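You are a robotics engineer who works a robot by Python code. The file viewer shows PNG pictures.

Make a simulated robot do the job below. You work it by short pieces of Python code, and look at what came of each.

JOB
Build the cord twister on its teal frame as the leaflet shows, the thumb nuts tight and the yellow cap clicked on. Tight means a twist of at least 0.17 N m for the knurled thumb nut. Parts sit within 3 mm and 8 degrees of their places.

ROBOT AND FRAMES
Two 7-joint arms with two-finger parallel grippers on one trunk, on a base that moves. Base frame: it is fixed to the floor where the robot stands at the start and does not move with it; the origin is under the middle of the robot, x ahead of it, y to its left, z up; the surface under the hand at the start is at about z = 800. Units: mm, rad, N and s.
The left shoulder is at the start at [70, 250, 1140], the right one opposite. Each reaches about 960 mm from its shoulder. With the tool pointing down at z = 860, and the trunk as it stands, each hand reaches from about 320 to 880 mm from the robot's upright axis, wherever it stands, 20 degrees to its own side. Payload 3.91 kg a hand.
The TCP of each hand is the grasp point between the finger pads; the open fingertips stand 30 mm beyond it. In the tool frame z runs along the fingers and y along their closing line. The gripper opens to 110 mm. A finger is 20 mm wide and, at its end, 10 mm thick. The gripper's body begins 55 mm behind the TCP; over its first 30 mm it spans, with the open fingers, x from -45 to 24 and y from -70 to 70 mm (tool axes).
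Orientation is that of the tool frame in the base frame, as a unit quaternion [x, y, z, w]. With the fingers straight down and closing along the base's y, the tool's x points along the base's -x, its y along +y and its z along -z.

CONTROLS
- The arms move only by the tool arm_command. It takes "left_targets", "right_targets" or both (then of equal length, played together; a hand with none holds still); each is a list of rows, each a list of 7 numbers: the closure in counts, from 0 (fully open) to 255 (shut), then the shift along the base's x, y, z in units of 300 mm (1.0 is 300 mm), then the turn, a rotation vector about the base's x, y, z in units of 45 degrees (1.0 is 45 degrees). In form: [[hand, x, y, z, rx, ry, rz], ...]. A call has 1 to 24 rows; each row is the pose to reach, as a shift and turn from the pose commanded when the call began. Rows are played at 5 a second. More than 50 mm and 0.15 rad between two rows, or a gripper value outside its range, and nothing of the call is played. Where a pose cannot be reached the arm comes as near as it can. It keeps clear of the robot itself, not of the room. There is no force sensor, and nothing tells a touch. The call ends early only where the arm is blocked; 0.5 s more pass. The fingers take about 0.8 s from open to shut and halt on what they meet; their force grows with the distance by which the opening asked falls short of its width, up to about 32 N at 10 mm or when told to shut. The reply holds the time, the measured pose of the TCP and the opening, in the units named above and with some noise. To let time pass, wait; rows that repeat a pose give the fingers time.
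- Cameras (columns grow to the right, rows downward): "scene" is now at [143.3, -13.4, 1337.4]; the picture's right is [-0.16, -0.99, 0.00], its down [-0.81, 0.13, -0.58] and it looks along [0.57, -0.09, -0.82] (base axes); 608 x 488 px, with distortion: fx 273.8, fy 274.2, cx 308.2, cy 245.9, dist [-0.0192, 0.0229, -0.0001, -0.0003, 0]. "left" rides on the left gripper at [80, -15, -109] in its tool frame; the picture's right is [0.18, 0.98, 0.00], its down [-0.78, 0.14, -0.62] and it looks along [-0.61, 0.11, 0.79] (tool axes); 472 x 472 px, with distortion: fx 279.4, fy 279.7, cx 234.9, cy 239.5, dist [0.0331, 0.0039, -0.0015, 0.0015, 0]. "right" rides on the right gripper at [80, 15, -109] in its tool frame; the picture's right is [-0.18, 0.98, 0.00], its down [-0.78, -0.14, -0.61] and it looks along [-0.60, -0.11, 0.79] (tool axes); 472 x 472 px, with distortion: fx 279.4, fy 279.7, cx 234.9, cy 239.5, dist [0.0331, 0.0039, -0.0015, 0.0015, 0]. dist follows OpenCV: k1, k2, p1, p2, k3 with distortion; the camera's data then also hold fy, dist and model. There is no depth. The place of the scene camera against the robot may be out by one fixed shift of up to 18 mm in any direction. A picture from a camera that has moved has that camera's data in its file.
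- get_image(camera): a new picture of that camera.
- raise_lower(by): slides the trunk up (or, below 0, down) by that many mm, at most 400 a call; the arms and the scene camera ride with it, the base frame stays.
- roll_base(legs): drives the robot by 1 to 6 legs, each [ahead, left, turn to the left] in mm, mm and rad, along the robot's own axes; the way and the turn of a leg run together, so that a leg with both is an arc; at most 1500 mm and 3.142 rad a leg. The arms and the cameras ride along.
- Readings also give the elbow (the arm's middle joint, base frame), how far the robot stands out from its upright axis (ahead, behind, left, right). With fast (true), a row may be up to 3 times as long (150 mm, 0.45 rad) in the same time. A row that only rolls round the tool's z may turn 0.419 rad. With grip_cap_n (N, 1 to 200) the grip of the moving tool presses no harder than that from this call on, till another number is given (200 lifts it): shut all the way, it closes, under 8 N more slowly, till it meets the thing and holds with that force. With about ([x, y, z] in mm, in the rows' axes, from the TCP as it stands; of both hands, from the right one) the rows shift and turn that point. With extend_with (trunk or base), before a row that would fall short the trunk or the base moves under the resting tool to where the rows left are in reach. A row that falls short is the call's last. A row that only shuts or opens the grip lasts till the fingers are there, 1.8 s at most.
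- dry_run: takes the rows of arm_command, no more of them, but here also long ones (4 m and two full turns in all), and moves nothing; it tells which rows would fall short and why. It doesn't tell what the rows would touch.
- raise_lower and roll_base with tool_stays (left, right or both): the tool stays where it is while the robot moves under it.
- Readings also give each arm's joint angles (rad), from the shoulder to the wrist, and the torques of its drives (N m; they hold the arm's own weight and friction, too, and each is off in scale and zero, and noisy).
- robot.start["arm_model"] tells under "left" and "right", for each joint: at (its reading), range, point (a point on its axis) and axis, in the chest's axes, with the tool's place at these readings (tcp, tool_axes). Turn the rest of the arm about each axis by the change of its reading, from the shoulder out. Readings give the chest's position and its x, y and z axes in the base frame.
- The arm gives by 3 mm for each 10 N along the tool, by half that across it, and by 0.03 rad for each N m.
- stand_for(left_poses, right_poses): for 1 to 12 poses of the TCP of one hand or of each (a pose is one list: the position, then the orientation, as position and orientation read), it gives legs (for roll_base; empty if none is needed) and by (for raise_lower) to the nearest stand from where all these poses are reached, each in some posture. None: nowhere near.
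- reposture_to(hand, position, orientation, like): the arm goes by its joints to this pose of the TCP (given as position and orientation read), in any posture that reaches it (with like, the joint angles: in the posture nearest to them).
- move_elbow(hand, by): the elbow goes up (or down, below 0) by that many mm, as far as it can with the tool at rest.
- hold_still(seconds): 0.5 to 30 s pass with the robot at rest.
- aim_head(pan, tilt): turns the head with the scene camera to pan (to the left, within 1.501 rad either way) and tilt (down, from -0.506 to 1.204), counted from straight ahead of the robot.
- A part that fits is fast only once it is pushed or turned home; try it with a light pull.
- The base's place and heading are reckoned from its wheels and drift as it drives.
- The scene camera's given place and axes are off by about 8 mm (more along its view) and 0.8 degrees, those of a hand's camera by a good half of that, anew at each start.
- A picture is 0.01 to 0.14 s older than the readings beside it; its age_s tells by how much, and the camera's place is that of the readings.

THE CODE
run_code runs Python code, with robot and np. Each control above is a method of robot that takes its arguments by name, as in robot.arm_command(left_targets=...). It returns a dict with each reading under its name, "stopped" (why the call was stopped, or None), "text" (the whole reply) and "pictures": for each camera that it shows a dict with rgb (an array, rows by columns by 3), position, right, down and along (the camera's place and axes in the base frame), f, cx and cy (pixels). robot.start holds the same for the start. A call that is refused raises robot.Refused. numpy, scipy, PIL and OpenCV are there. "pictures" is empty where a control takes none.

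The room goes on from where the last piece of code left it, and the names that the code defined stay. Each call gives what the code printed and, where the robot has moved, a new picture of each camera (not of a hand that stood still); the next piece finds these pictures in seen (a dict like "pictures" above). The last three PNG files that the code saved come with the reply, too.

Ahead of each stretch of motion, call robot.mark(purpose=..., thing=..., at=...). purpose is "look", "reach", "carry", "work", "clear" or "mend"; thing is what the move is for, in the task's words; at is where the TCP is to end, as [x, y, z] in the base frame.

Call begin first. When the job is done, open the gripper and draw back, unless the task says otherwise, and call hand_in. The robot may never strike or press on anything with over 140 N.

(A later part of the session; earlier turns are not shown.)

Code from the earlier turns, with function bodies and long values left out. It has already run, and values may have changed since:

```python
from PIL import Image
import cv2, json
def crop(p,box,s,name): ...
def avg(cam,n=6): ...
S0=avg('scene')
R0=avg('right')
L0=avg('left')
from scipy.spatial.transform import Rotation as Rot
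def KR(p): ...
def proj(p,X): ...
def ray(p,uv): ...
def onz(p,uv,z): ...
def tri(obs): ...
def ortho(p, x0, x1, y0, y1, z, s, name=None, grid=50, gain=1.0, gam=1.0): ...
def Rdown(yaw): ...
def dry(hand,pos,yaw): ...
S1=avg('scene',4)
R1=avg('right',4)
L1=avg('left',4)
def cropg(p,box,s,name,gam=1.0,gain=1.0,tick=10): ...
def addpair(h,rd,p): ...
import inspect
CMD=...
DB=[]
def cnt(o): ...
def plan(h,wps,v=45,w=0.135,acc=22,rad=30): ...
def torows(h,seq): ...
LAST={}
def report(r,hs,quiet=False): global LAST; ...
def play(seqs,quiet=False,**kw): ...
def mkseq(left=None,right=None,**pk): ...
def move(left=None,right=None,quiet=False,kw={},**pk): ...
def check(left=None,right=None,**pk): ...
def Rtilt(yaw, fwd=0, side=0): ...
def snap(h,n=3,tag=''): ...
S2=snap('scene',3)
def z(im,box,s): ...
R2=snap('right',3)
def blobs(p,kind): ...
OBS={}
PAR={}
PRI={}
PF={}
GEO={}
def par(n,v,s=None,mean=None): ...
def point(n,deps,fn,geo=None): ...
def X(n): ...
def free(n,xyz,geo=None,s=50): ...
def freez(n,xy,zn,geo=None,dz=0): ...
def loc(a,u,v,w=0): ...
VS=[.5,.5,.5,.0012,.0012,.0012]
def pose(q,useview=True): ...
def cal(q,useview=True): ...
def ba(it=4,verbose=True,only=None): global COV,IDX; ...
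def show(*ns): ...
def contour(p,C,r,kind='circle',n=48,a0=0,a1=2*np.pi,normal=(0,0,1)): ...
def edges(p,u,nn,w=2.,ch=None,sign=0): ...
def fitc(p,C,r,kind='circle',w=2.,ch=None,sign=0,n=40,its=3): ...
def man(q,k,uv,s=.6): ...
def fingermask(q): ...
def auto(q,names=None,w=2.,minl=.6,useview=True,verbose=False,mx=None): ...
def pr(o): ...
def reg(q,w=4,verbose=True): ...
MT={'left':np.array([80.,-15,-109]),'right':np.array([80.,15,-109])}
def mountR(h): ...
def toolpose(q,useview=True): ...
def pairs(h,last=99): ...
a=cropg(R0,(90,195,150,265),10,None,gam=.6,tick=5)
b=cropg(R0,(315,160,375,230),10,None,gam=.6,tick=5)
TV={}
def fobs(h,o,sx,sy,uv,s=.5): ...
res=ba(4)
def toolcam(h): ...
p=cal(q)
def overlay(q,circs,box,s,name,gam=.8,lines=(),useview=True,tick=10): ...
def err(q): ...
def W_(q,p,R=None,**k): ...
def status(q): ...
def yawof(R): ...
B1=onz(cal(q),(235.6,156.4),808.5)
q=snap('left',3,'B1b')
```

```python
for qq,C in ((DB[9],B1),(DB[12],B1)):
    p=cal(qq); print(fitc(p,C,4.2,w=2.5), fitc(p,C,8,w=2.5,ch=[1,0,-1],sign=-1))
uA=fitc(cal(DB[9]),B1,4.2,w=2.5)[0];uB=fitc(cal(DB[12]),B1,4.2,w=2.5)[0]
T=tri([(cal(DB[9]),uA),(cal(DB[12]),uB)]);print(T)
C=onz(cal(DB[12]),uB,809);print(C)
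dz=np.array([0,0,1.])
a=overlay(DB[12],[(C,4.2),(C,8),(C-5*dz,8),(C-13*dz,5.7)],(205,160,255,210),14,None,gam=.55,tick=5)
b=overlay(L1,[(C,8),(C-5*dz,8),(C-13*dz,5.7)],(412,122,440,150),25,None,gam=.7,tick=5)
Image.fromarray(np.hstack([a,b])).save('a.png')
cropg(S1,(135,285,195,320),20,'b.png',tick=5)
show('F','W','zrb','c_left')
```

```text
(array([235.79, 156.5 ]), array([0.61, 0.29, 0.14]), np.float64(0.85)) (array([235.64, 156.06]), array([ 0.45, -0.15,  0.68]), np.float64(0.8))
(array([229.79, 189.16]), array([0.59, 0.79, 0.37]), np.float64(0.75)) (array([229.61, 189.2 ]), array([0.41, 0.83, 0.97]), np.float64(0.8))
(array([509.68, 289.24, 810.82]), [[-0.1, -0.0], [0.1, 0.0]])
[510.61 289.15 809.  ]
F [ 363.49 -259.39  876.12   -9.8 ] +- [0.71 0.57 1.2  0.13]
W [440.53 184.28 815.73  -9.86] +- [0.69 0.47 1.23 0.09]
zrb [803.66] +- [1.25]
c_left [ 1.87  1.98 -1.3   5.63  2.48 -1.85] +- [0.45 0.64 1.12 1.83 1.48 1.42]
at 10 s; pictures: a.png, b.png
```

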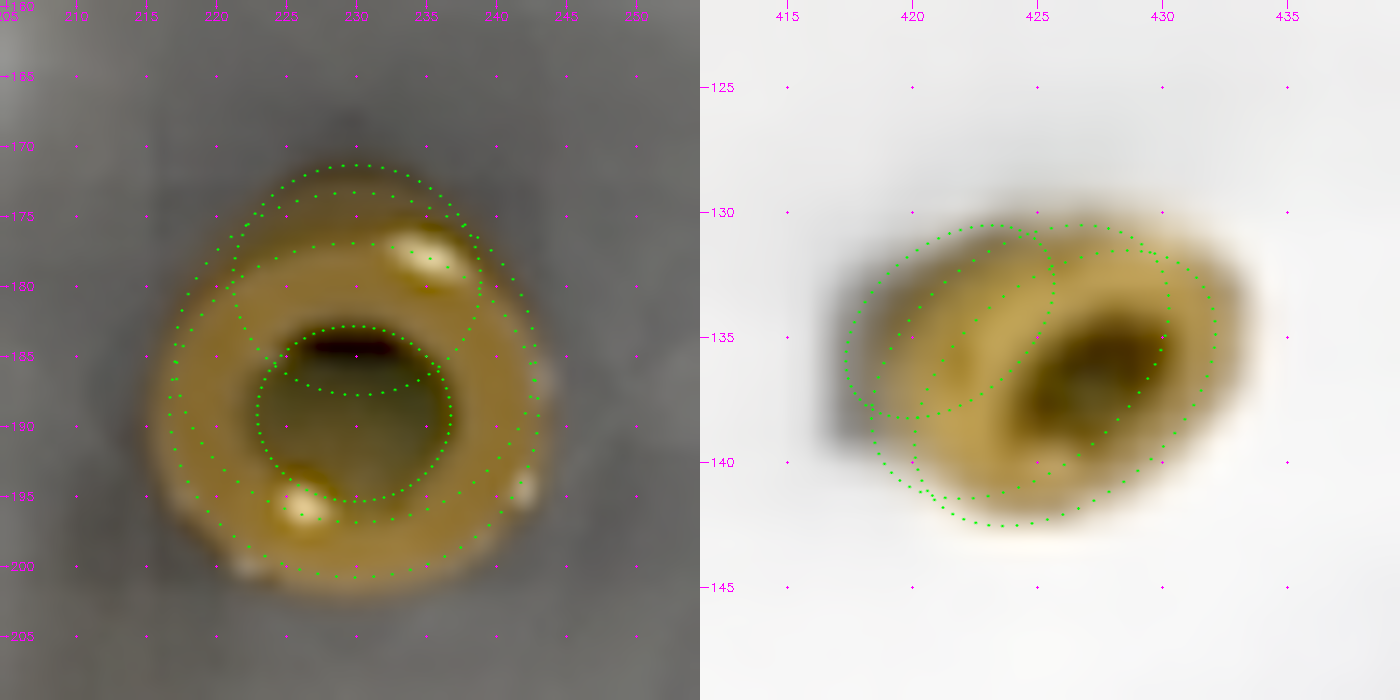

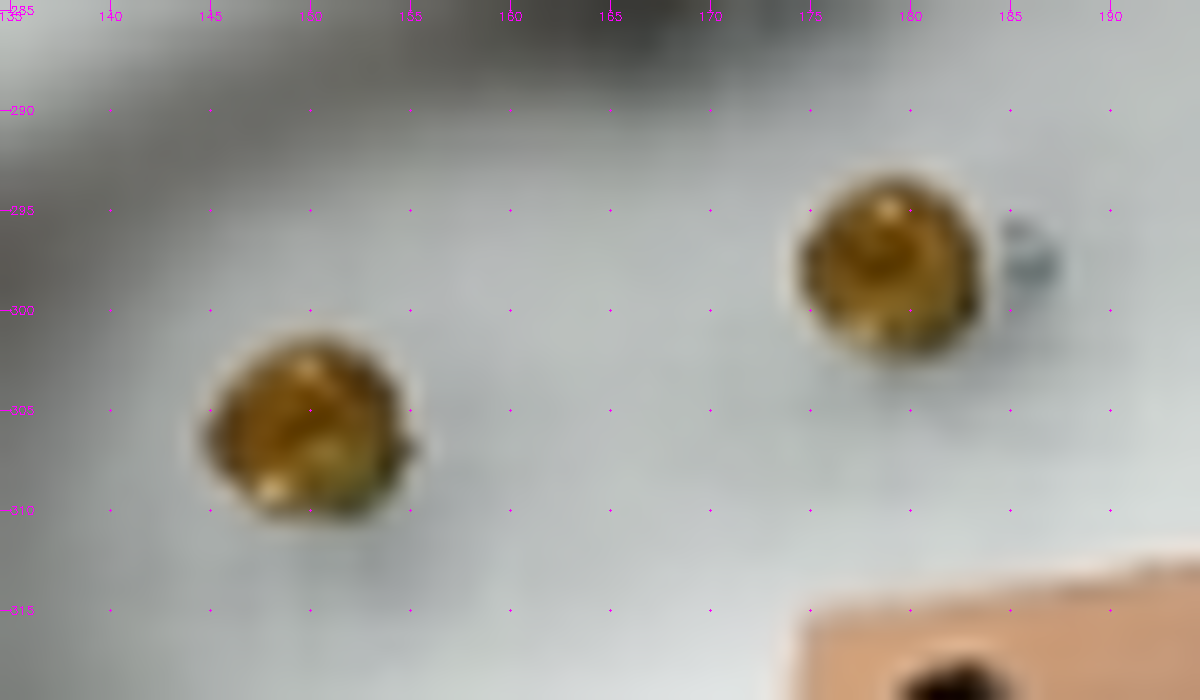

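```python
B1=np.array([509.8,289.2,810.6])
r=move(left=[W_(q,[B1[0],B1[1],835.3],Rtilt(-10),o=30,v=12)])
q=snap('left',3,'B1c');reg(q);status(q)
p=cal(q);u=fitc(p,B1,4.5,w=2.5);print(u,onz(p,u[0],810.6),tri([(cal(DB[9]),uA),(cal(DB[12]),uB),(p,u[0])]))
a=overlay(q,[(B1,4.5),(B1,8.5),(B1-5.5*dz,8.5),(B1-14.6*dz,5.7)],(195,165,280,235),14,'a.png',gam=.55,tick=5)
```

```text
left t=11.2 cmd [511.76 288.77 832.78] err [-0.66  0.73  0.82] rot(mrad) [-2.  5.  1.] open 30.1 
  q [1.201, 1.438, -1.466, 1.775, 1.466, -1.326, 0.337] tau [12.8, 6.0, 12.07, 0.42, -0.03, -0.14, -0.09] chest [-48.9, -169.8, 1142.1]
BA obs 158 rms 0.168 big [((10, 'f110_-1_1'), [0.2, 2.0])]
['rb1', 'w111', 'w112', 'w113']
v13 [-0.28 -0.11 -0.32  0.19 -0.38  0.08] +- [0.34 0.33 0.35 1.1  1.1  1.11]
id 13 TCP [510.53 289.5  833.22] z-axis [   -5.6     2.4 -1000. ] yaw -9.61 | err [-1.23  0.73  0.44] [-0.1  6.8  1.5] rd-err [0.57 0.   0.38]
(array([231.46, 206.57]), array([ 0.56,  0.63, -0.05]), np.float64(0.625)) [510.2  289.51 810.6 ] (array([509.42, 289.47, 811.78]), [[-0.0, -0.1], [0.1, 0.2], [-0.1, -0.1]])
at 11 s; pictures: scene, left, a.png
```

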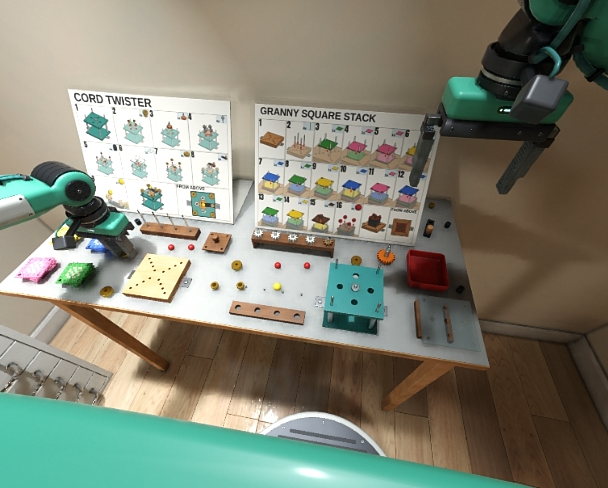

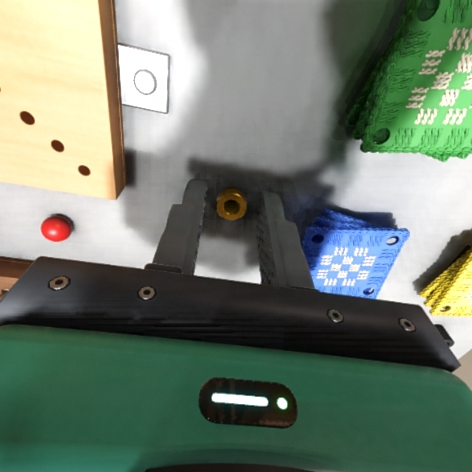

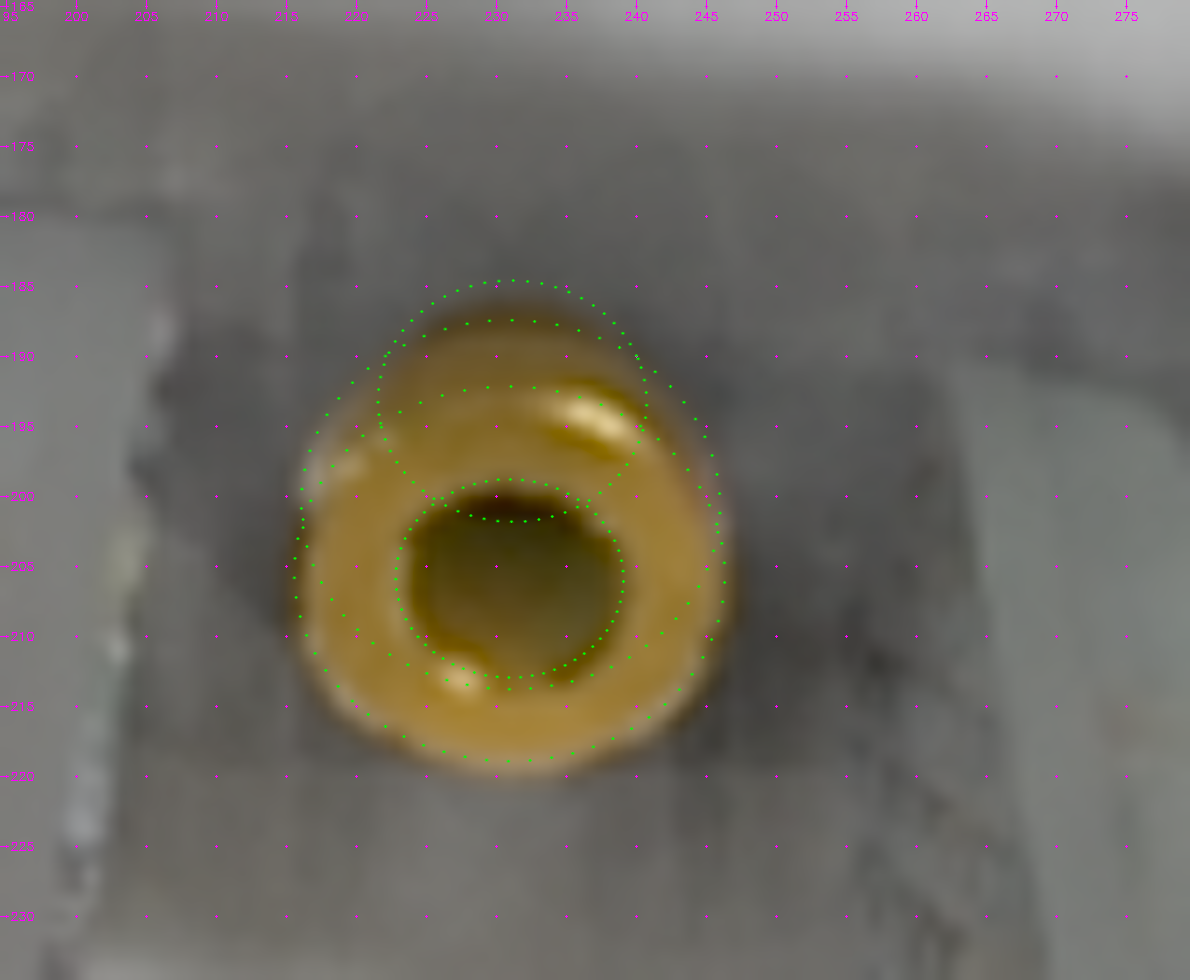

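```python
def grip(h,o,cap=None,quiet=False):
    kw={} if cap is None else dict(grip_cap_n=cap)
    return play({h:[(CMD[h][0],CMD[h][1],o)]},quiet,**kw)
r=move(left=[W_(q,[510,289.4,835.2],o=24)],quiet=True)
r=grip('left',0)
q=snap('left',3,'B1g');reg(q);status(q)
p=cal(q);u=fitc(p,B1,4.5,w=2.5);print(u,onz(p,u[0],810.6))
a=overlay(q,[(B1,4.5),(B1,8.5),(B1-5.5*dz,8.5),(B1-14.6*dz,5.7)],(195,165,280,235),14,'a.png',gam=.55,tick=5)
```

```text
left t=12.6 cmd [511.23 288.67 834.76] err [-1.63  0.73  0.84] rot(mrad) [ 1. -1.  3.] open 15.8 
  q [1.201, 1.445, -1.464, 1.785, 1.464, -1.323, 0.342] tau [12.75, 5.92, 11.84, 0.42, -0.02, -0.23, -0.12] chest [-49.0, -169.8, 1142.1]
BA obs 162 rms 0.166 big [((10, 'f110_-1_1'), [0.2, 2.0])]
['rb1', 'w111', 'w112', 'w113']
v14 [-0.44 -0.73 -0.09  0.8  -0.13  0.25] +- [0.31 0.3  0.33 1.1  1.08 1.1 ]
id 14 TCP [509.34 289.04 835.53] z-axis [    1.5    -0.  -1000. ] yaw -9.63 | err [-1.89  0.37  0.76] [-2.5 -0.3  1.3] rd-err [0.26 0.36 0.07]
(array([232.44, 205.78]), array([0.57, 0.37, 0.06]), np.float64(0.675)) [510.03 289.52 810.6 ]
at 13 s; pictures: scene, left, a.png
```

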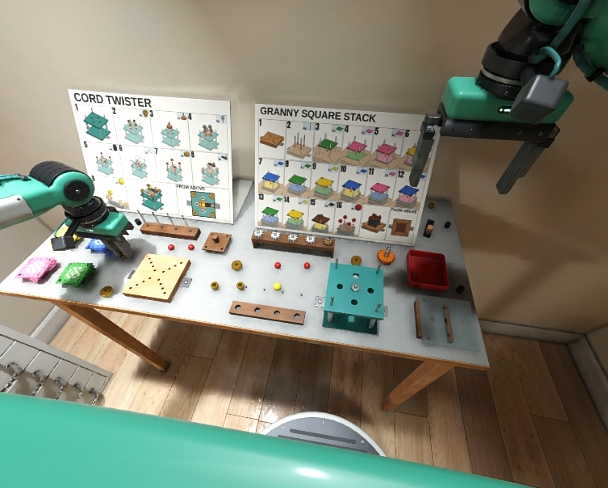

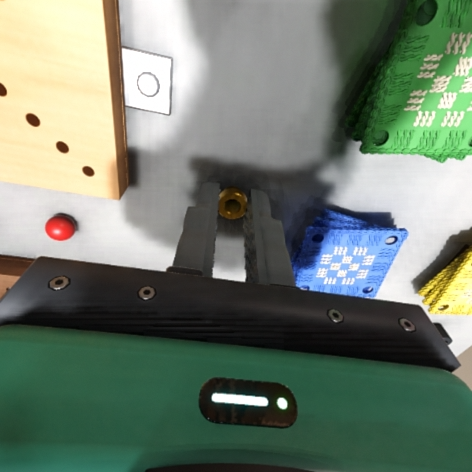

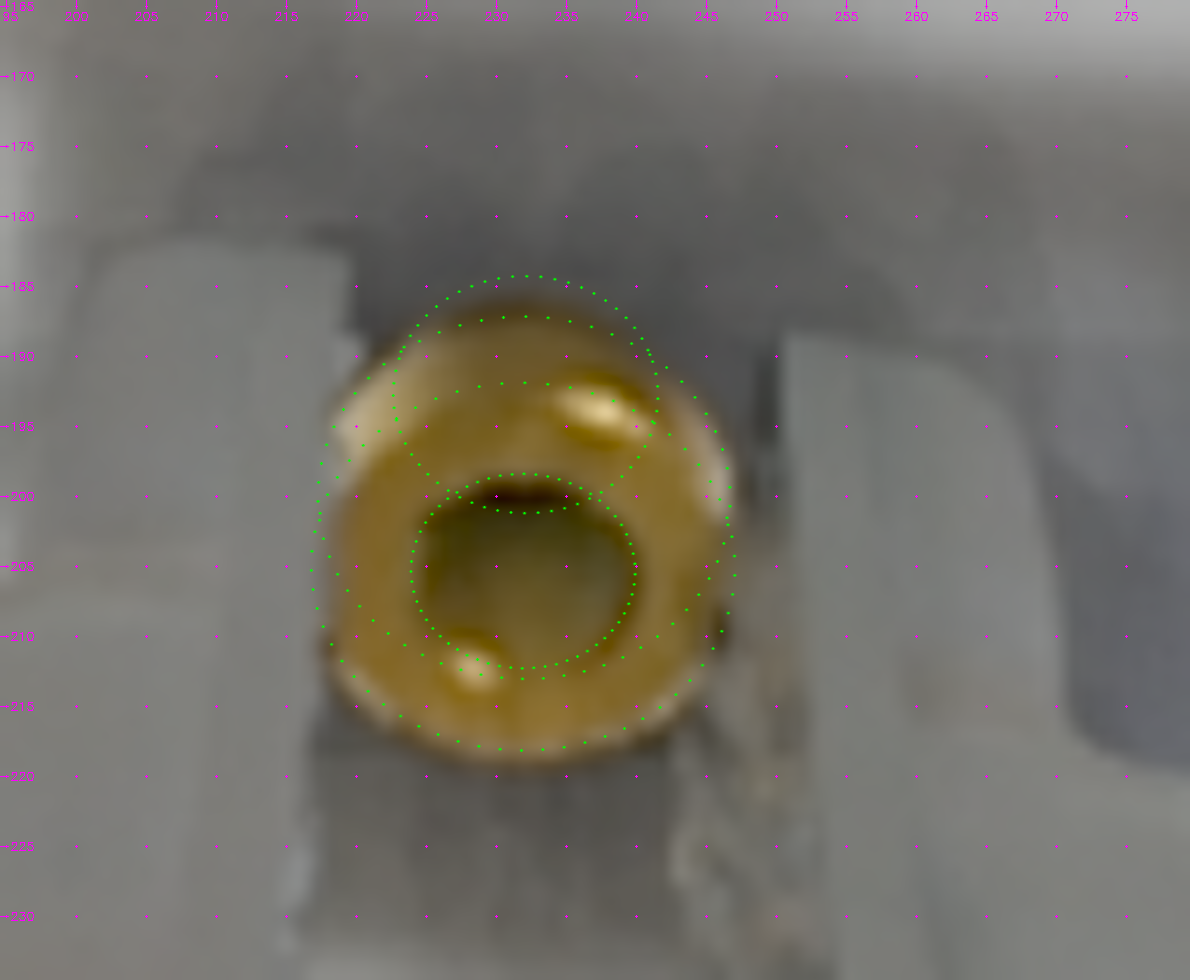

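```python
def intool(q,Xw):
    P,R=toolpose(q); return R.inv().apply(np.array(Xw)-P)
HB=intool(q,onz(p,u[0],810.6));print('held',HB)
th=np.radians(-9.8);EU=np.array([np.cos(th),np.sin(th),0]);EV=np.array([-np.sin(th),np.cos(th),0])
def uvz(X): X=np.array(X); return np.array([X@EU,X@EV,X[2]])
def xyz(u,v,z): return u*EU+v*EV+np.array([0,0,z])
cR1,cS1,cS0,cS2,cR0=cal(R1),cal(S1),cal(S0),cal(S2),cal(R0)
print('B4',uvz(onz(cR1,(210.7,260.3),809)),uvz(onz(cS1,(350.5,171),809)),onz(cR1,(210.7,260.3),809))
print('table corner',uvz(onz(cR1,(187,273),796)),uvz(onz(cS1,(366.5,164.5),796)), 'near',uvz(onz(cS1,(427,303),796)))
print('leaf bottom',uvz(tri([(cS1,(343,214)),(cR1,(225.7,183.5)),(cS0,(451.5,226))])[0]))
print('leaf top',uvz(tri([(cS0,(480.5,92)),(cS2,(443,113))])[0]))
print('crank',[uvz(onz(cR1,a,804)) for a in ((206,207),(214.8,207.3),(203.7,235.5),(212.6,235.7))])
print('sp',uvz(onz(cR1,(185.2,233.7),803)),uvz(onz(cR1,(149,123),803)))
print('floor',[uvz(onz(cS1,a,0)) for a in ((420,275),(485,267))],[uvz(onz(cS2,a,0)) for a in ((490,336),(545,342))])
cropg(S2,(400,60,608,360),4,'a.png',gam=.6)
cropg(S1,(300,0,500,290),4,'b.png',gam=.6)
```

```text
held [-0.57  0.59 24.93]
B4 [ 749.54 -402.35  809.  ] [ 749.11 -400.49  809.  ] [ 670.12 -524.05  809.  ]
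table corner [ 788.78 -464.51  796.  ] [ 786.38 -462.52  796.  ] near [ 319.74 -461.49  796.  ]
leaf bottom [ 589.76 -341.54  802.99]
leaf top [ 728.37 -334.67 1069.36]
crank [array([ 628.66, -384.42,  804.  ]), array([ 631.78, -369.19,  804.  ]), array([ 689.53, -403.08,  804.  ]), array([ 692.75, -386.42,  804.  ])]
sp [ 680.39 -437.09  803.  ] [ 478.28 -434.13  803.  ]
floor [array([ 774.71, -901.72,    0.  ]), array([  764.35, -1286.45,     0.  ])] [array([ 753.46, -951.29,    0.  ]), array([  765.36, -1204.14,     0.  ])]
at 13 s; pictures: a.png, b.png
```

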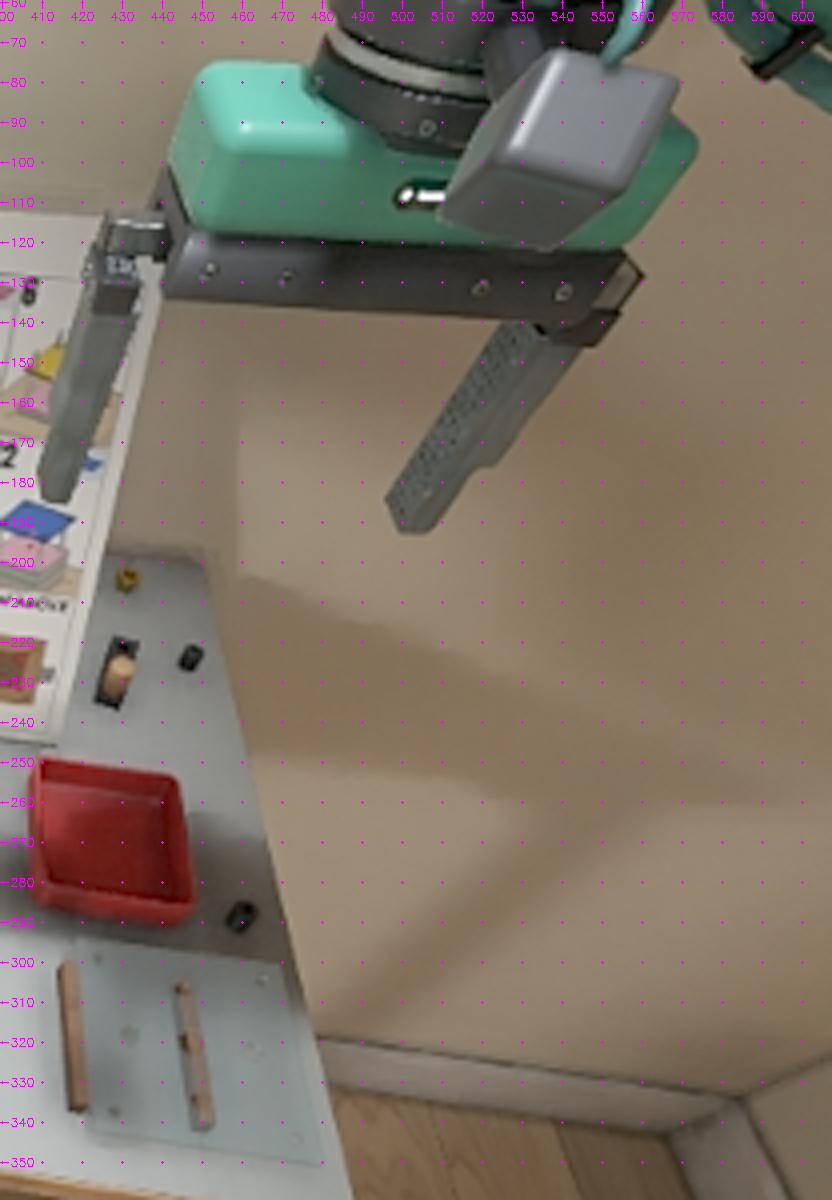

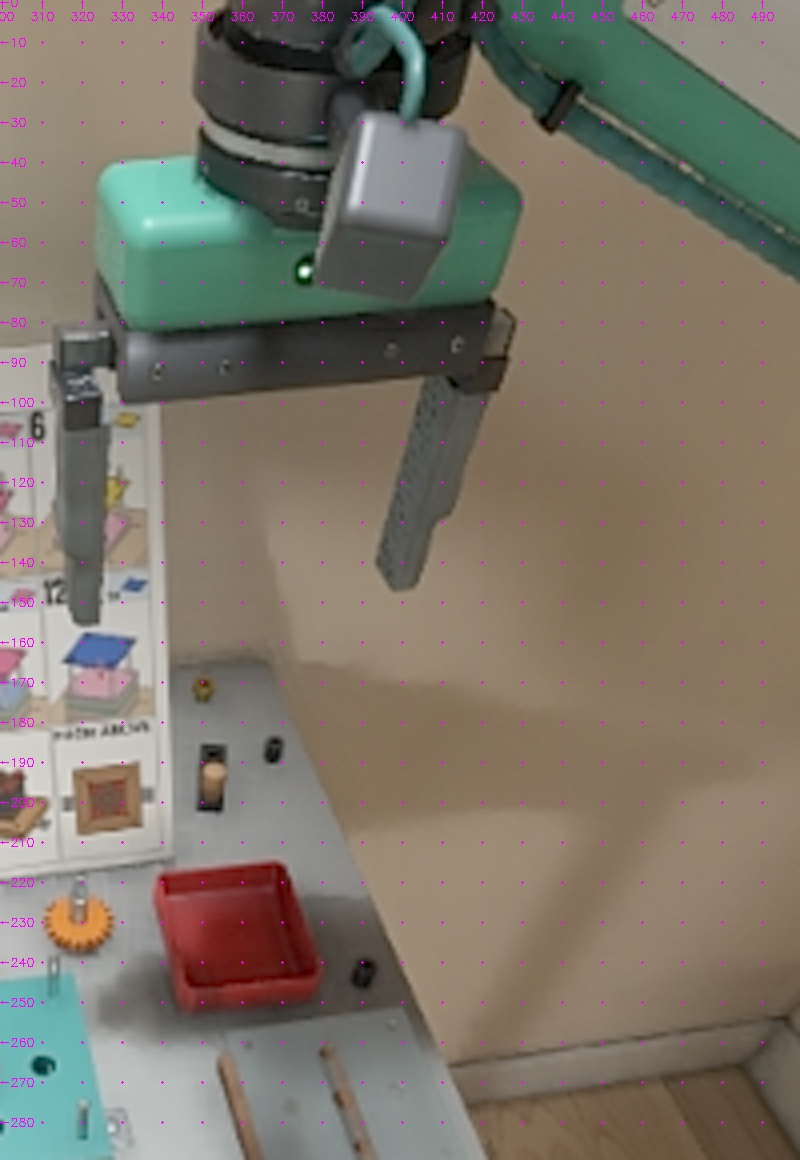

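```python
B4=onz(cR1,(210.7,260.3),809.5)
RB4=Rtilt(-9.8+33,35)
pre4=B4-RB4.apply([0,0,25+125])
hF=X('hF');print(hF,pre4,uvz(pre4))
wl=[dict(p=CMD['left'][0]+[0,0,150],r=70),dict(p=[hF[0],hF[1]+60,985],R=Rtilt(-9.8),r=40),dict(p=[hF[0],hF[1],950])]
wr=[dict(p=pre4+[-30,-20,90],R=RB4,r=60),dict(p=pre4)]
check(left=wl,right=wr)
```

```text
[ 393.21 -264.44  876.02] [ 590.63 -557.74  932.37] [ 676.95 -449.07  932.37]
18 rows: every row is in reach
at 13 s; pictures: scene
```

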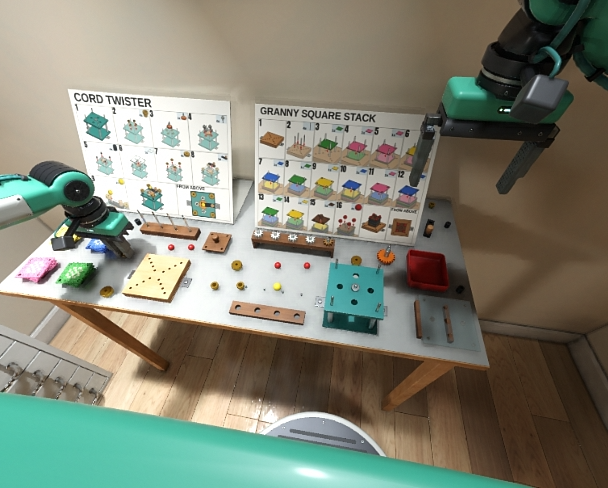

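```python
wr[0]['o']=40
robot.mark(purpose='carry',thing='bushing',at=[393,-264,906])
r=move(left=wl,right=wr)
q=snap('left',3,'F1');reg(q,5);status(q)
qr=snap('right',3,'B4a');status(qr)
show('F','Fr','c_left')
cropg(q,(100,10,370,290),4,'a.png',gam=.8)
cropg(qr,(100,60,370,290),4,'b.png',gam=.6)
```

```text
left t=17.4 cmd [ 393.21 -264.44  950.  ] err [-1.41 -1.46  1.4 ] rot(mrad) [ 1.  6. -5.] open 15.7 
  q [1.491, 0.291, -1.475, 1.946, 1.525, -1.663, 1.63] tau [25.24, -0.24, 12.01, 0.44, -0.06, -0.15, -0.05] chest [-46.9, -173.6, 1137.0]
right t=17.4 cmd [ 590.63 -557.74  932.37] err [-1.73 -1.46  0.13] rot(mrad) [-4.  3. -7.] open 39.9 
  q [1.304, 0.965, -1.326, 1.707, -1.829, 1.016, -2.95] tau [20.58, 4.47, 11.86, 0.93, -0.33, -0.59, -0.2] chest [-46.9, -173.6, 1137.0]
BA obs 169 rms 0.166 big []
['rb3', 'rb4', 'yb', 'hF', 'hL', 'hN', 'hR']
v15 [-0.13  0.08 -0.07 -0.32 -0.82 -0.03] +- [0.38 0.37 0.39 1.06 1.01 1.01]
id 15 TCP [ 391.09 -266.46  949.94] z-axis [   -4.8     0.6 -1000. ] yaw -10.03 | err [-2.12 -2.02 -0.06] [ 0.6  4.8 -4. ] rd-err [0.71 0.56 1.46]
id 16 TCP [ 588.83 -557.46  933.45] z-axis [ 523.8  222.1 -822.4] yaw 23.04 | err [-1.8   0.28  1.08] [-2.7  5.  -3.1] rd-err [ 0.07 -1.74 -0.95]
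F [ 363.58 -259.15  876.05   -9.86] +- [0.63 0.45 1.15 0.09]
Fr [29.94] +- [0.07]
c_left [ 1.95  1.87 -1.56  4.68  1.84 -1.32] +- [0.39 0.6  1.09 1.53 1.07 1.14]
at 17 s; pictures: scene, right, left, a.png, b.png
```

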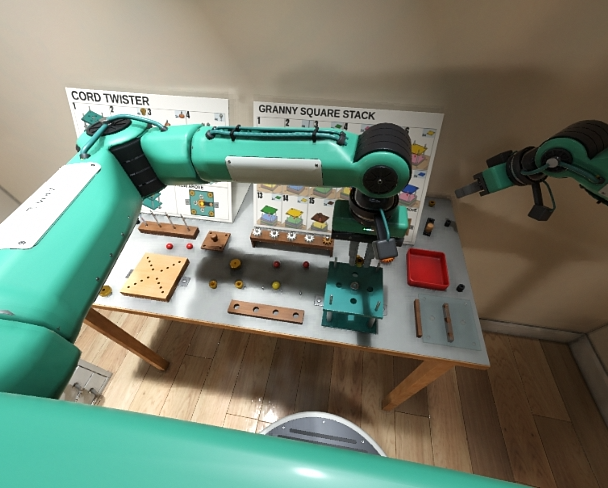

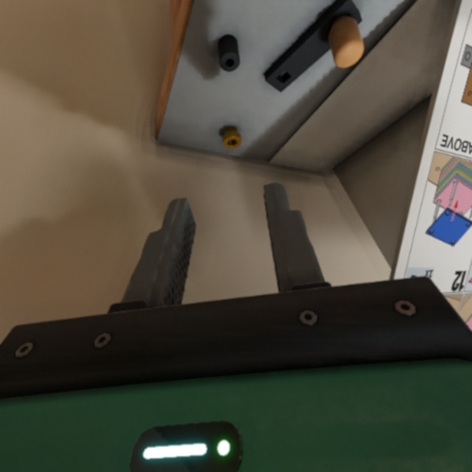

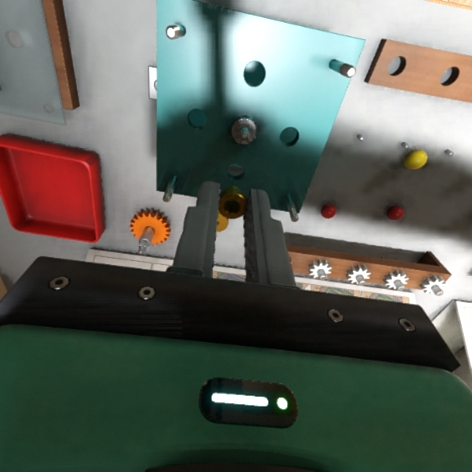

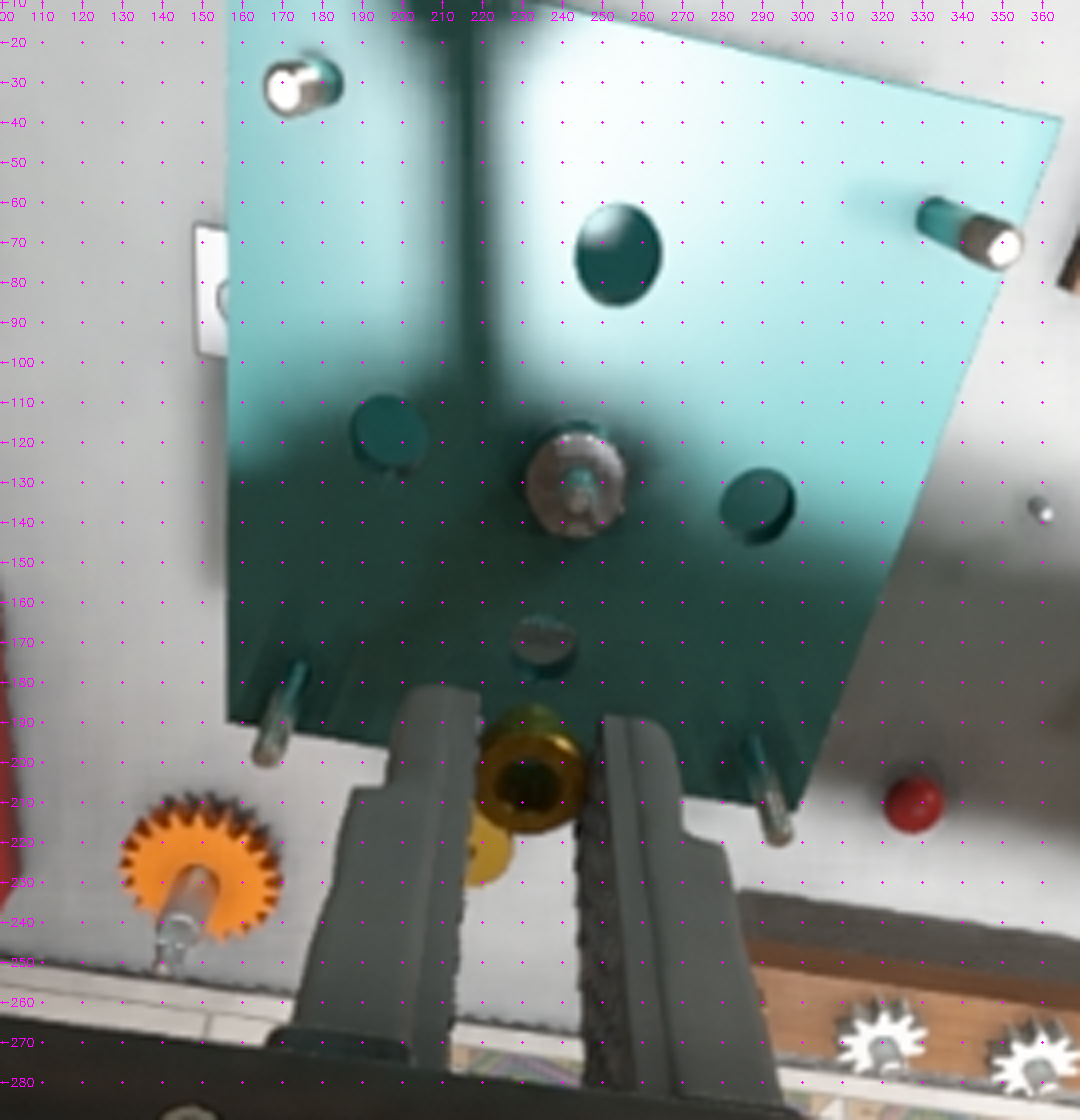

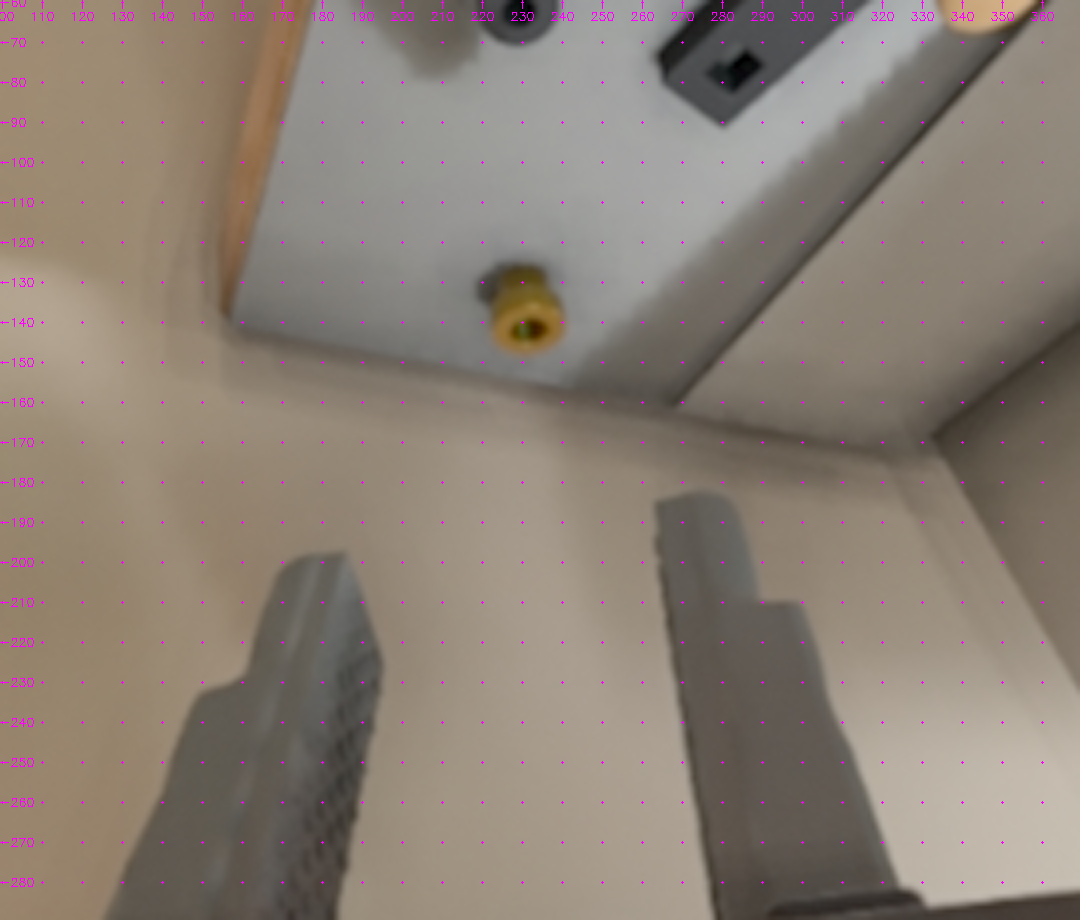

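```python
def toF(Xw):
    F=PAR['F'];c,s=np.cos(F[3]),np.sin(F[3]);d=np.array(Xw)-F[:3];return np.stack([c*d[...,0]+s*d[...,1],-s*d[...,0]+c*d[...,1],d[...,2]],-1)
def fromF(u,v,w=0): return np.array(loc(PAR['F'],u,v,w))
p=cal(q)
print([toF(onz(p,a,PAR['F'][2])) for a in ((156,190),(298,213),(365.3,39))])
print('studFL',toF(tri([(p,(294,218)),(cR1,(388.7,66.3)),(cR0,(128.7,54.8))])[0]))
print('studFR',toF(tri([(p,(166,198.5)),(cR1,(299.7,84))])[0]))
print('NL',toF(onz(p,(350.3,71),905.5)),'NR',toF(onz(p,(171,32),905.5)))
print('boss',[toF(onz(p,(243.5,130.3),z)) for z in (879,881,883)],toF(tri([(p,(243.5,130.3)),(cR1,(338.8,20.6))])[0]))
print('pin',toF(tri([(p,(244,135.5)),(cR1,(340.8,21))])[0]))
a=cropg(q,(220,105,270,155),14,None,gam=.6,tick=5);b=cropg(q,(320,50,370,100),14,None,gam=1,tick=5)
Image.fromarray(np.hstack([a,b])).save('a.png')
a=cropg(q,(205,155,265,225),14,'b.png',gam=.5,tick=5)
```

```text
[array([ 54.26, -54.73,   0.  ]), array([54.8 , 54.13,  0.  ]), array([-54.84,  54.66,   0.  ])]
studFL [42.14 42.16 30.05]
studFR [ 41.96 -42.    30.37]
NL [-41.89  42.38  29.45] NR [-41.79 -42.06  29.45]
boss [array([ 0.57, -0.06,  2.95]), array([ 0.01, -0.22,  4.95]), array([-0.55, -0.39,  6.95])] [ 0.08 -0.16  4.86]
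pin [ 0.49 -0.21 12.79]
at 17 s; pictures: a.png, b.png
```

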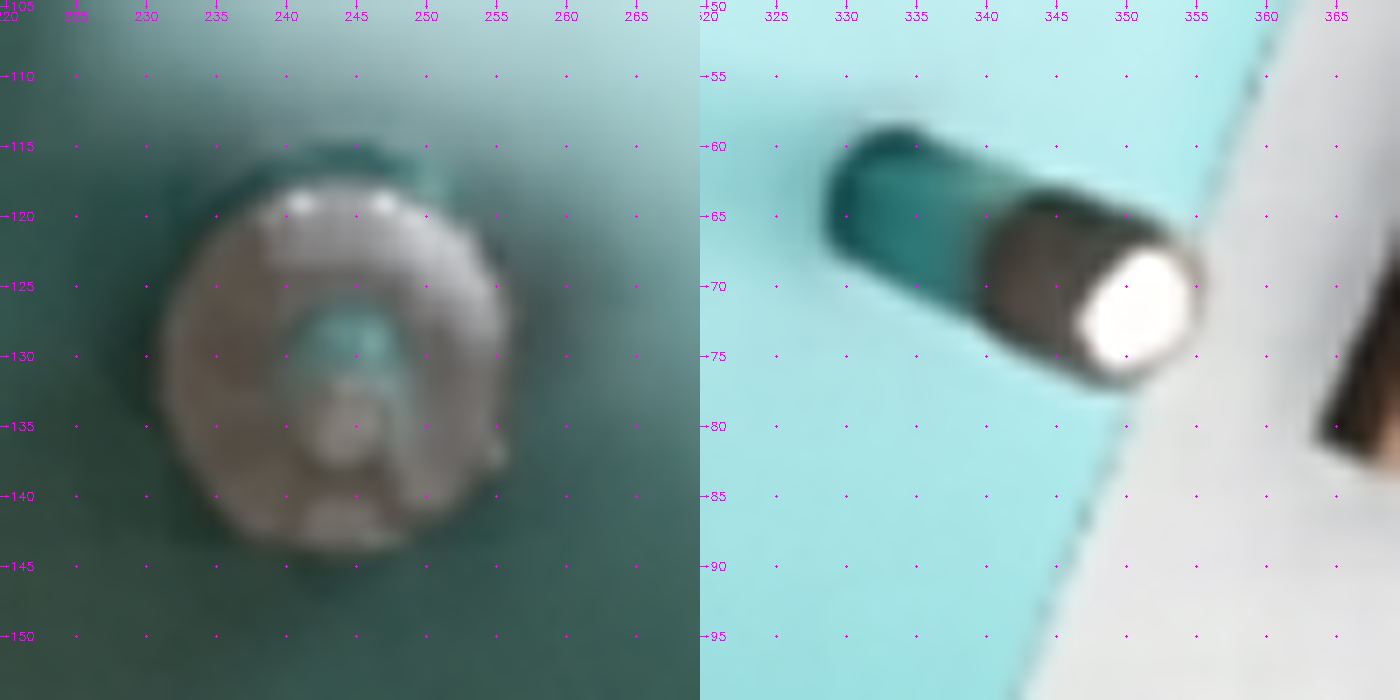

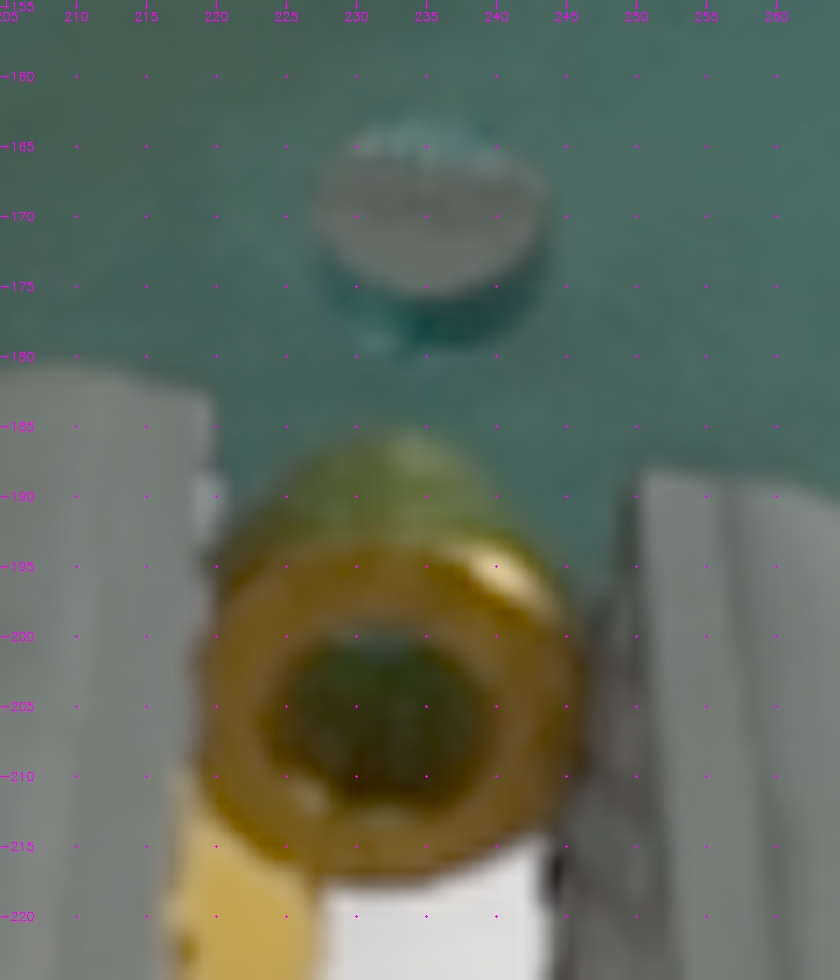

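```python
src=inspect.getsource if False else None
def ba(it=4,verbose=True,only=None,fixed=False):
    global COV,IDX
    ob={k:v for k,v in OBS.items() if only is None or k[0] in only}
    vids=sorted({k[0] for k in ob})
    for i in vids:
        if 'v%d'%i not in PAR: par('v%d'%i,[0]*6,DB[i].get('vs',VS))
    names=['v%d'%i for i in vids] if fixed else [k for k in PAR if not(k[0]=='v' and k[1:].isdigit() and int(k[1:]) not in vids)]
    off={};n=0
    for k in names: off[k]=n;n+=len(PAR[k])
    byv={i:[] for i in vids}
    for k in ob: byv[k[0]].append(k[1])
    for _ in range(it):
        XP={};JP={}
        for pn in {k[1] for k in ob}:
            XP[pn]=X(pn);JP[pn]=[]
            if fixed: continue
            for dn in PF[pn][0]:
                for j in range(len(PAR[dn])):
                    PAR[dn][j]+=1e-5; JP[pn].append((off[dn]+j,(X(pn)-XP[pn])/1e-5)); PAR[dn][j]-=1e-5
        H=np.zeros((n,n));g=np.zeros(n);res={}
        for i in vids:
            q=DB[i];ks=byv[i];XX=np.array([XP[k] for k in ks]);p=cal(q);u=proj(p,XX)
            dX=np.stack([(proj(p,XX+np.eye(3)[j]*1e-3)-u)/1e-3 for j in range(3)],-1)
            cols=[];Js=[]
            for dn in ['v%d'%i]+(['pre'] if q.get('pre') and not fixed else []):
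                for j in range(6):
                    e=1e-3 if j<3 else 1e-6; PAR[dn][j]+=e; J=(proj(cal(q),XX)-u)/e; PAR[dn][j]-=e
                    cols.append(off[dn]+j);Js.append(J)
                    if dn!='pre' and not fixed: cols.append(off['c_'+q['cam']]+j);Js.append(J)
            Js=np.stack(Js,-1)
            for m,k in enumerate(ks):
                o=ob[(i,k)];uv,sg=o[:2]; e=u[m]-uv
                cc=np.array(cols+[a for a,b in JP[k]]);J=Js[m] if fixed else np.concatenate([Js[m],dX[m]@np.array([b for a,b in JP[k]]).T],1)
                if len(o)>2: J=(o[2]@J)[None];e=np.array([o[2]@e])
                res[(i,k)]=e
                w=1/(sg*sg)/(1+(np.linalg.norm(e)/sg/2.5)**2)**(.5 if _<1 else .75)
                H[np.ix_(cc,cc)]+=w*J.T@J; g[cc]+=w*J.T@e
        for k in names:
            m,s=PRI[k];ii=np.arange(off[k],off[k]+len(m));H[ii,ii]+=1/s**2;g[ii]+=(PAR[k]-m)/s**2
        dx=-np.linalg.solve(H,g)
        for k in names: PAR[k]+=dx[off[k]:off[k]+len(PAR[k])]
    if not fixed: COV=np.linalg.inv(H);IDX=off
    if verbose:
        e=np.concatenate(list(res.values())); print('BA obs',len(res),'rms',np.sqrt((e**2).mean()).round(3),'big',[(k,v.round(1).tolist()) for k,v in res.items() if np.linalg.norm(v)>max(.7,2.5*ob[k][1]) and k[0]>=len(DB)-3][:8])
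    return res
par('Fa',[54.7],.5);par('Fs',[42,30],[.3,.7]);par('Fb',[5.],.7)
EDG={}
for nm,(a,b) in {'F':(1,0),'L':(0,1),'N':(-1,0),'R':(0,-1)}.items():
    for t in (-50,-33,-20,-7,7,20,33,50):
        n='e%s%d'%(nm,t);point(n,['F','Fa'],lambda F,A,a=a,b=b,t=t:loc(F,a*A[0]-b*t,b*A[0]+a*t));EDG[n]=(a,b,t)
for nm,(a,b) in {'sFL':(1,1),'sFR':(1,-1),'sNL':(-1,1),'sNR':(-1,-1)}.items():
    point(nm,['F','Fs'],lambda F,s,a=a,b=b:loc(F,a*s[0],b*s[0],s[1]))
point('boss',['F','Fb'],lambda F,b:loc(F,0,0,b[0]),('circle',8.0))
def handmask(q,u,m=3):
    # True where the pixel is hidden by fingers, what they hold, or the body
    if q['cam']=='scene': return False
    tc=toolcam(q['cam']);o=q['rd'][2] if 'rd' in q else 110
    if u[1]>255+(u[0]-30)*.115*(1 if q['cam']=='left' else 0)+(0 if q['cam']=='left' else (440-u[0])*.115+20)-m: return True
    for s in (1,-1):
        pts=[[x,s*y,z] for x in(-10.5,10.5) for y,z in ((o/2 if CMD[q['cam']][2]>0 or o>40 else 0,31),(o/2+11,31),(o/2+15,10),(o/2,-55),(o/2+18,-55))]
        hull=cv2.convexHull(proj(tc,pts).astype(np.float32))
        if cv2.pointPolygonTest(hull,(float(u[0]),float(u[1])),True)>-m: return True
    return False
def autoedge(q,w=2.):
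    p=cal(q);cF=toF(p['position']);cnt_=0
    for n,(a,b,t) in EDG.items():
        OBS.pop((q['id'],n),None)
        if cF[0]*a+cF[1]*b>PAR['Fa'][0]-2: continue
        C=X(n);d=fromF(-b,a)-fromF(0,0)
        if (C-p['position'])@p['along']<40 or np.linalg.norm(C-p['position'])>420: continue
        U=proj(p,C+np.linspace(-3,3,7)[:,None]*d);tt=U[-1]-U[0];tt/=np.linalg.norm(tt);nn=np.array([tt[1],-tt[0]])
        if U.min()<6 or U.max()>465 or handmask(q,U[0],5) or handmask(q,U[-1],5): continue
        dd,g=edges(p,U,np.tile(nn,(7,1)),w)
        if g.min()<6 or dd.std()>.22: continue
        OBS[(q['id'],n)]=(U[3]+nn*np.mean(dd),.25,nn);cnt_+=1
    return cnt_
OFF=set()
def reg(q,w=4,verbose=True,full=True):
    names=[k for k in PF if GEO[k] and k not in OFF]
    def one(w,**k):
        p=cal(q);nm=[n for n in names if (X(n)-p['position'])@p['along']>30 and not handmask(q,proj(p,X(n)),GEO[n][1]*.5*279/max(30,(X(n)-p['position'])@p['along']))]
        o=auto(q,nm,w=w,**k) if nm else [];ne=autoedge(q,w) if q['cam']!='scene' else 0
        n=sum(a[3] for a in o)+ne
        if n: ba(3,False,only=[q['id']],fixed=True)
        return o,ne,n
    for k in [k for k in OBS if k[0]==q['id'] and (k[1] in EDG or GEO[k[1]])]: del OBS[k]
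    one(w,mx=8,minl=.7);one(2);o,ne,n=one(1.5)
    if n:
        if full: ba(2,verbose)
        if verbose: print([k for k,x,i,ok,rp in o if ok],'edges',ne,'v',PAR['v%d'%q['id']]*[1,1,1,1e3,1e3,1e3])
    elif verbose: print('no marks')
for qq in (R0,R1,R2,L1): reg(qq,2,False,False)
reg(q,2);show('F','Fr','Fa','Fb','c_left','c_right');status(q)
def TC(h):
    tc=toolcam(h);return tc
def heldc(q,C0,r,**k):
    p=dict(toolcam(q['cam']));p['f32']=q['f32'];u,x,inl=fitc(p,C0,r,**k);return onz(p,u,C0[2]),x,inl
print(heldc(q,HB,4.5),heldc(DB[14],HB,4.5))
def ovt(q,circs,box,s,name,**k):
    p=dict(toolcam(q['cam']));p.update(f32=q['f32'],rgb=q['rgb'],iscal=True);return overlay(p,circs,box,s,name,**k)
H=heldc(q,HB,4.5)[0]
a=ovt(q,[(H,4.5),(H,8.5),(H+6*dz,8.5),(H+14*dz,5.7)],(210,178,256,224),15,None,gam=.5,tick=5)
b=overlay(q,[(X('hF'),6)],(212,150,258,196),15,None,gam=.5,tick=5)
Image.fromarray(np.hstack([a,b])).save('a.png')
```

```text
BA obs 220 rms 0.174 big []
['rb3', 'rb4', 'yb', 'hF', 'hL', 'hN', 'hR', 'boss'] edges 17 v [-0.02  0.21 -0.36 -0.75 -1.2  -0.67]
F [ 363.67 -259.11  876.45   -9.92] +- [0.63 0.45 1.15 0.08]
Fr [29.99] +- [0.06]
Fa [54.82] +- [0.1]
Fb [5.4] +- [0.32]
c_left [ 2.14  1.82 -1.98  3.82  1.37 -2.09] +- [0.38 0.6  1.1  1.45 1.07 1.12]
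c_right [ 3.29 -2.87  6.    2.72  0.79  0.99] +- [0.46 0.7  1.04 2.44 1.53 1.31]
id 15 TCP [ 391.01 -266.33  950.36] z-axis [   -4.4    -0.1 -1000. ] yaw -10.01 | err [-2.2  -1.88  0.36] [-0.1  4.4 -3.7] rd-err [0.79 0.43 1.04]
(array([-0.77,  0.12, 24.93]), array([-0.88,  0.18, -0.11]), np.float64(0.5)) (array([-0.63,  0.63, 24.93]), array([0.04, 0.1 , 0.1 ]), np.float64(0.65))
at 17 s; pictures: a.png
```

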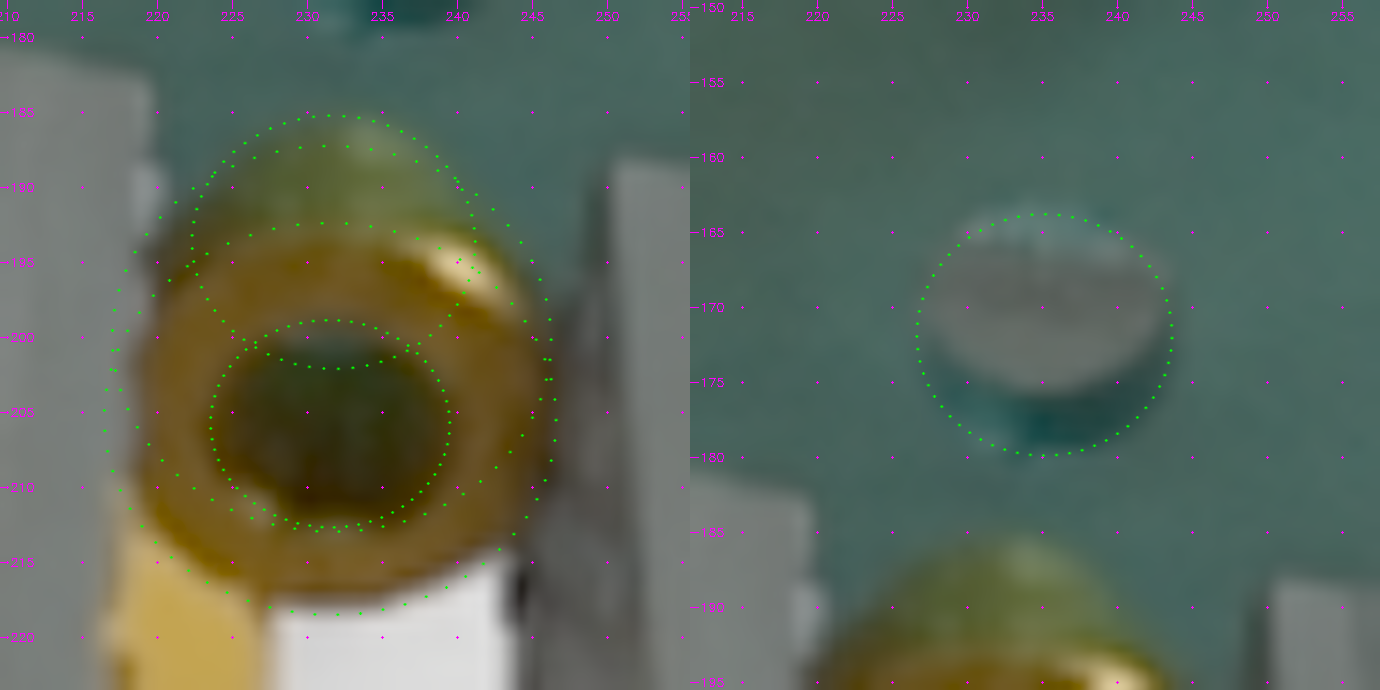

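```python
for k in ('hF','hL','hN','hR'): GEO[k]=('circle',6.1)
HB=np.array([-.5,.2,39.])
def PL(q,H,T,R,**k): return W_(q,np.array(T)-R.apply(H),R,**k)
def where(q,H): P,R=toolpose(q); return P+R.apply(H)
Rg=Rtilt(-9.9)
r=move(left=[PL(q,HB,fromF(30,0,3.5),Rg,v=14)])
q=snap('left',3,'F2');reg(q,3);status(q);print('bottom in F',toF(where(q,HB)))
b=overlay(q,[(X('hF'),6),(where(q,HB),5.7),(where(q,HB-14*dz),8)],(200,165,265,230),14,'a.png',gam=.5,tick=5)
```

```text
left t=19.1 cmd [ 394.9  -262.51  918.59] err [-3.4   0.81  0.61] rot(mrad) [-0.  0.  5.] open 15.7 
  q [1.445, 0.305, -1.515, 1.957, 1.459, -1.63, 1.634] tau [24.44, -0.35, 12.06, 0.77, 0.01, -0.21, -0.08] chest [-46.8, -173.4, 1137.0]
BA obs 247 rms 0.187 big [((17, 'eN-50'), [1.1])]
['rb3', 'rb4', 'yb', 'hL', 'hN', 'hR', 'boss'] edges 20 v [-0.46 -0.18 -0.38 -0.97 -0.54  0.59]
id 17 TCP [ 392.12 -261.01  918.58] z-axis [    3.6    -1.3 -1000. ] yaw -9.48 | err [-2.78  1.5  -0.01] [-1.4  0.7  3.6] rd-err [-0.62 -0.69  0.62]
bottom in F [28.84  3.07  2.94]
at 19 s; pictures: scene, left, a.png
```

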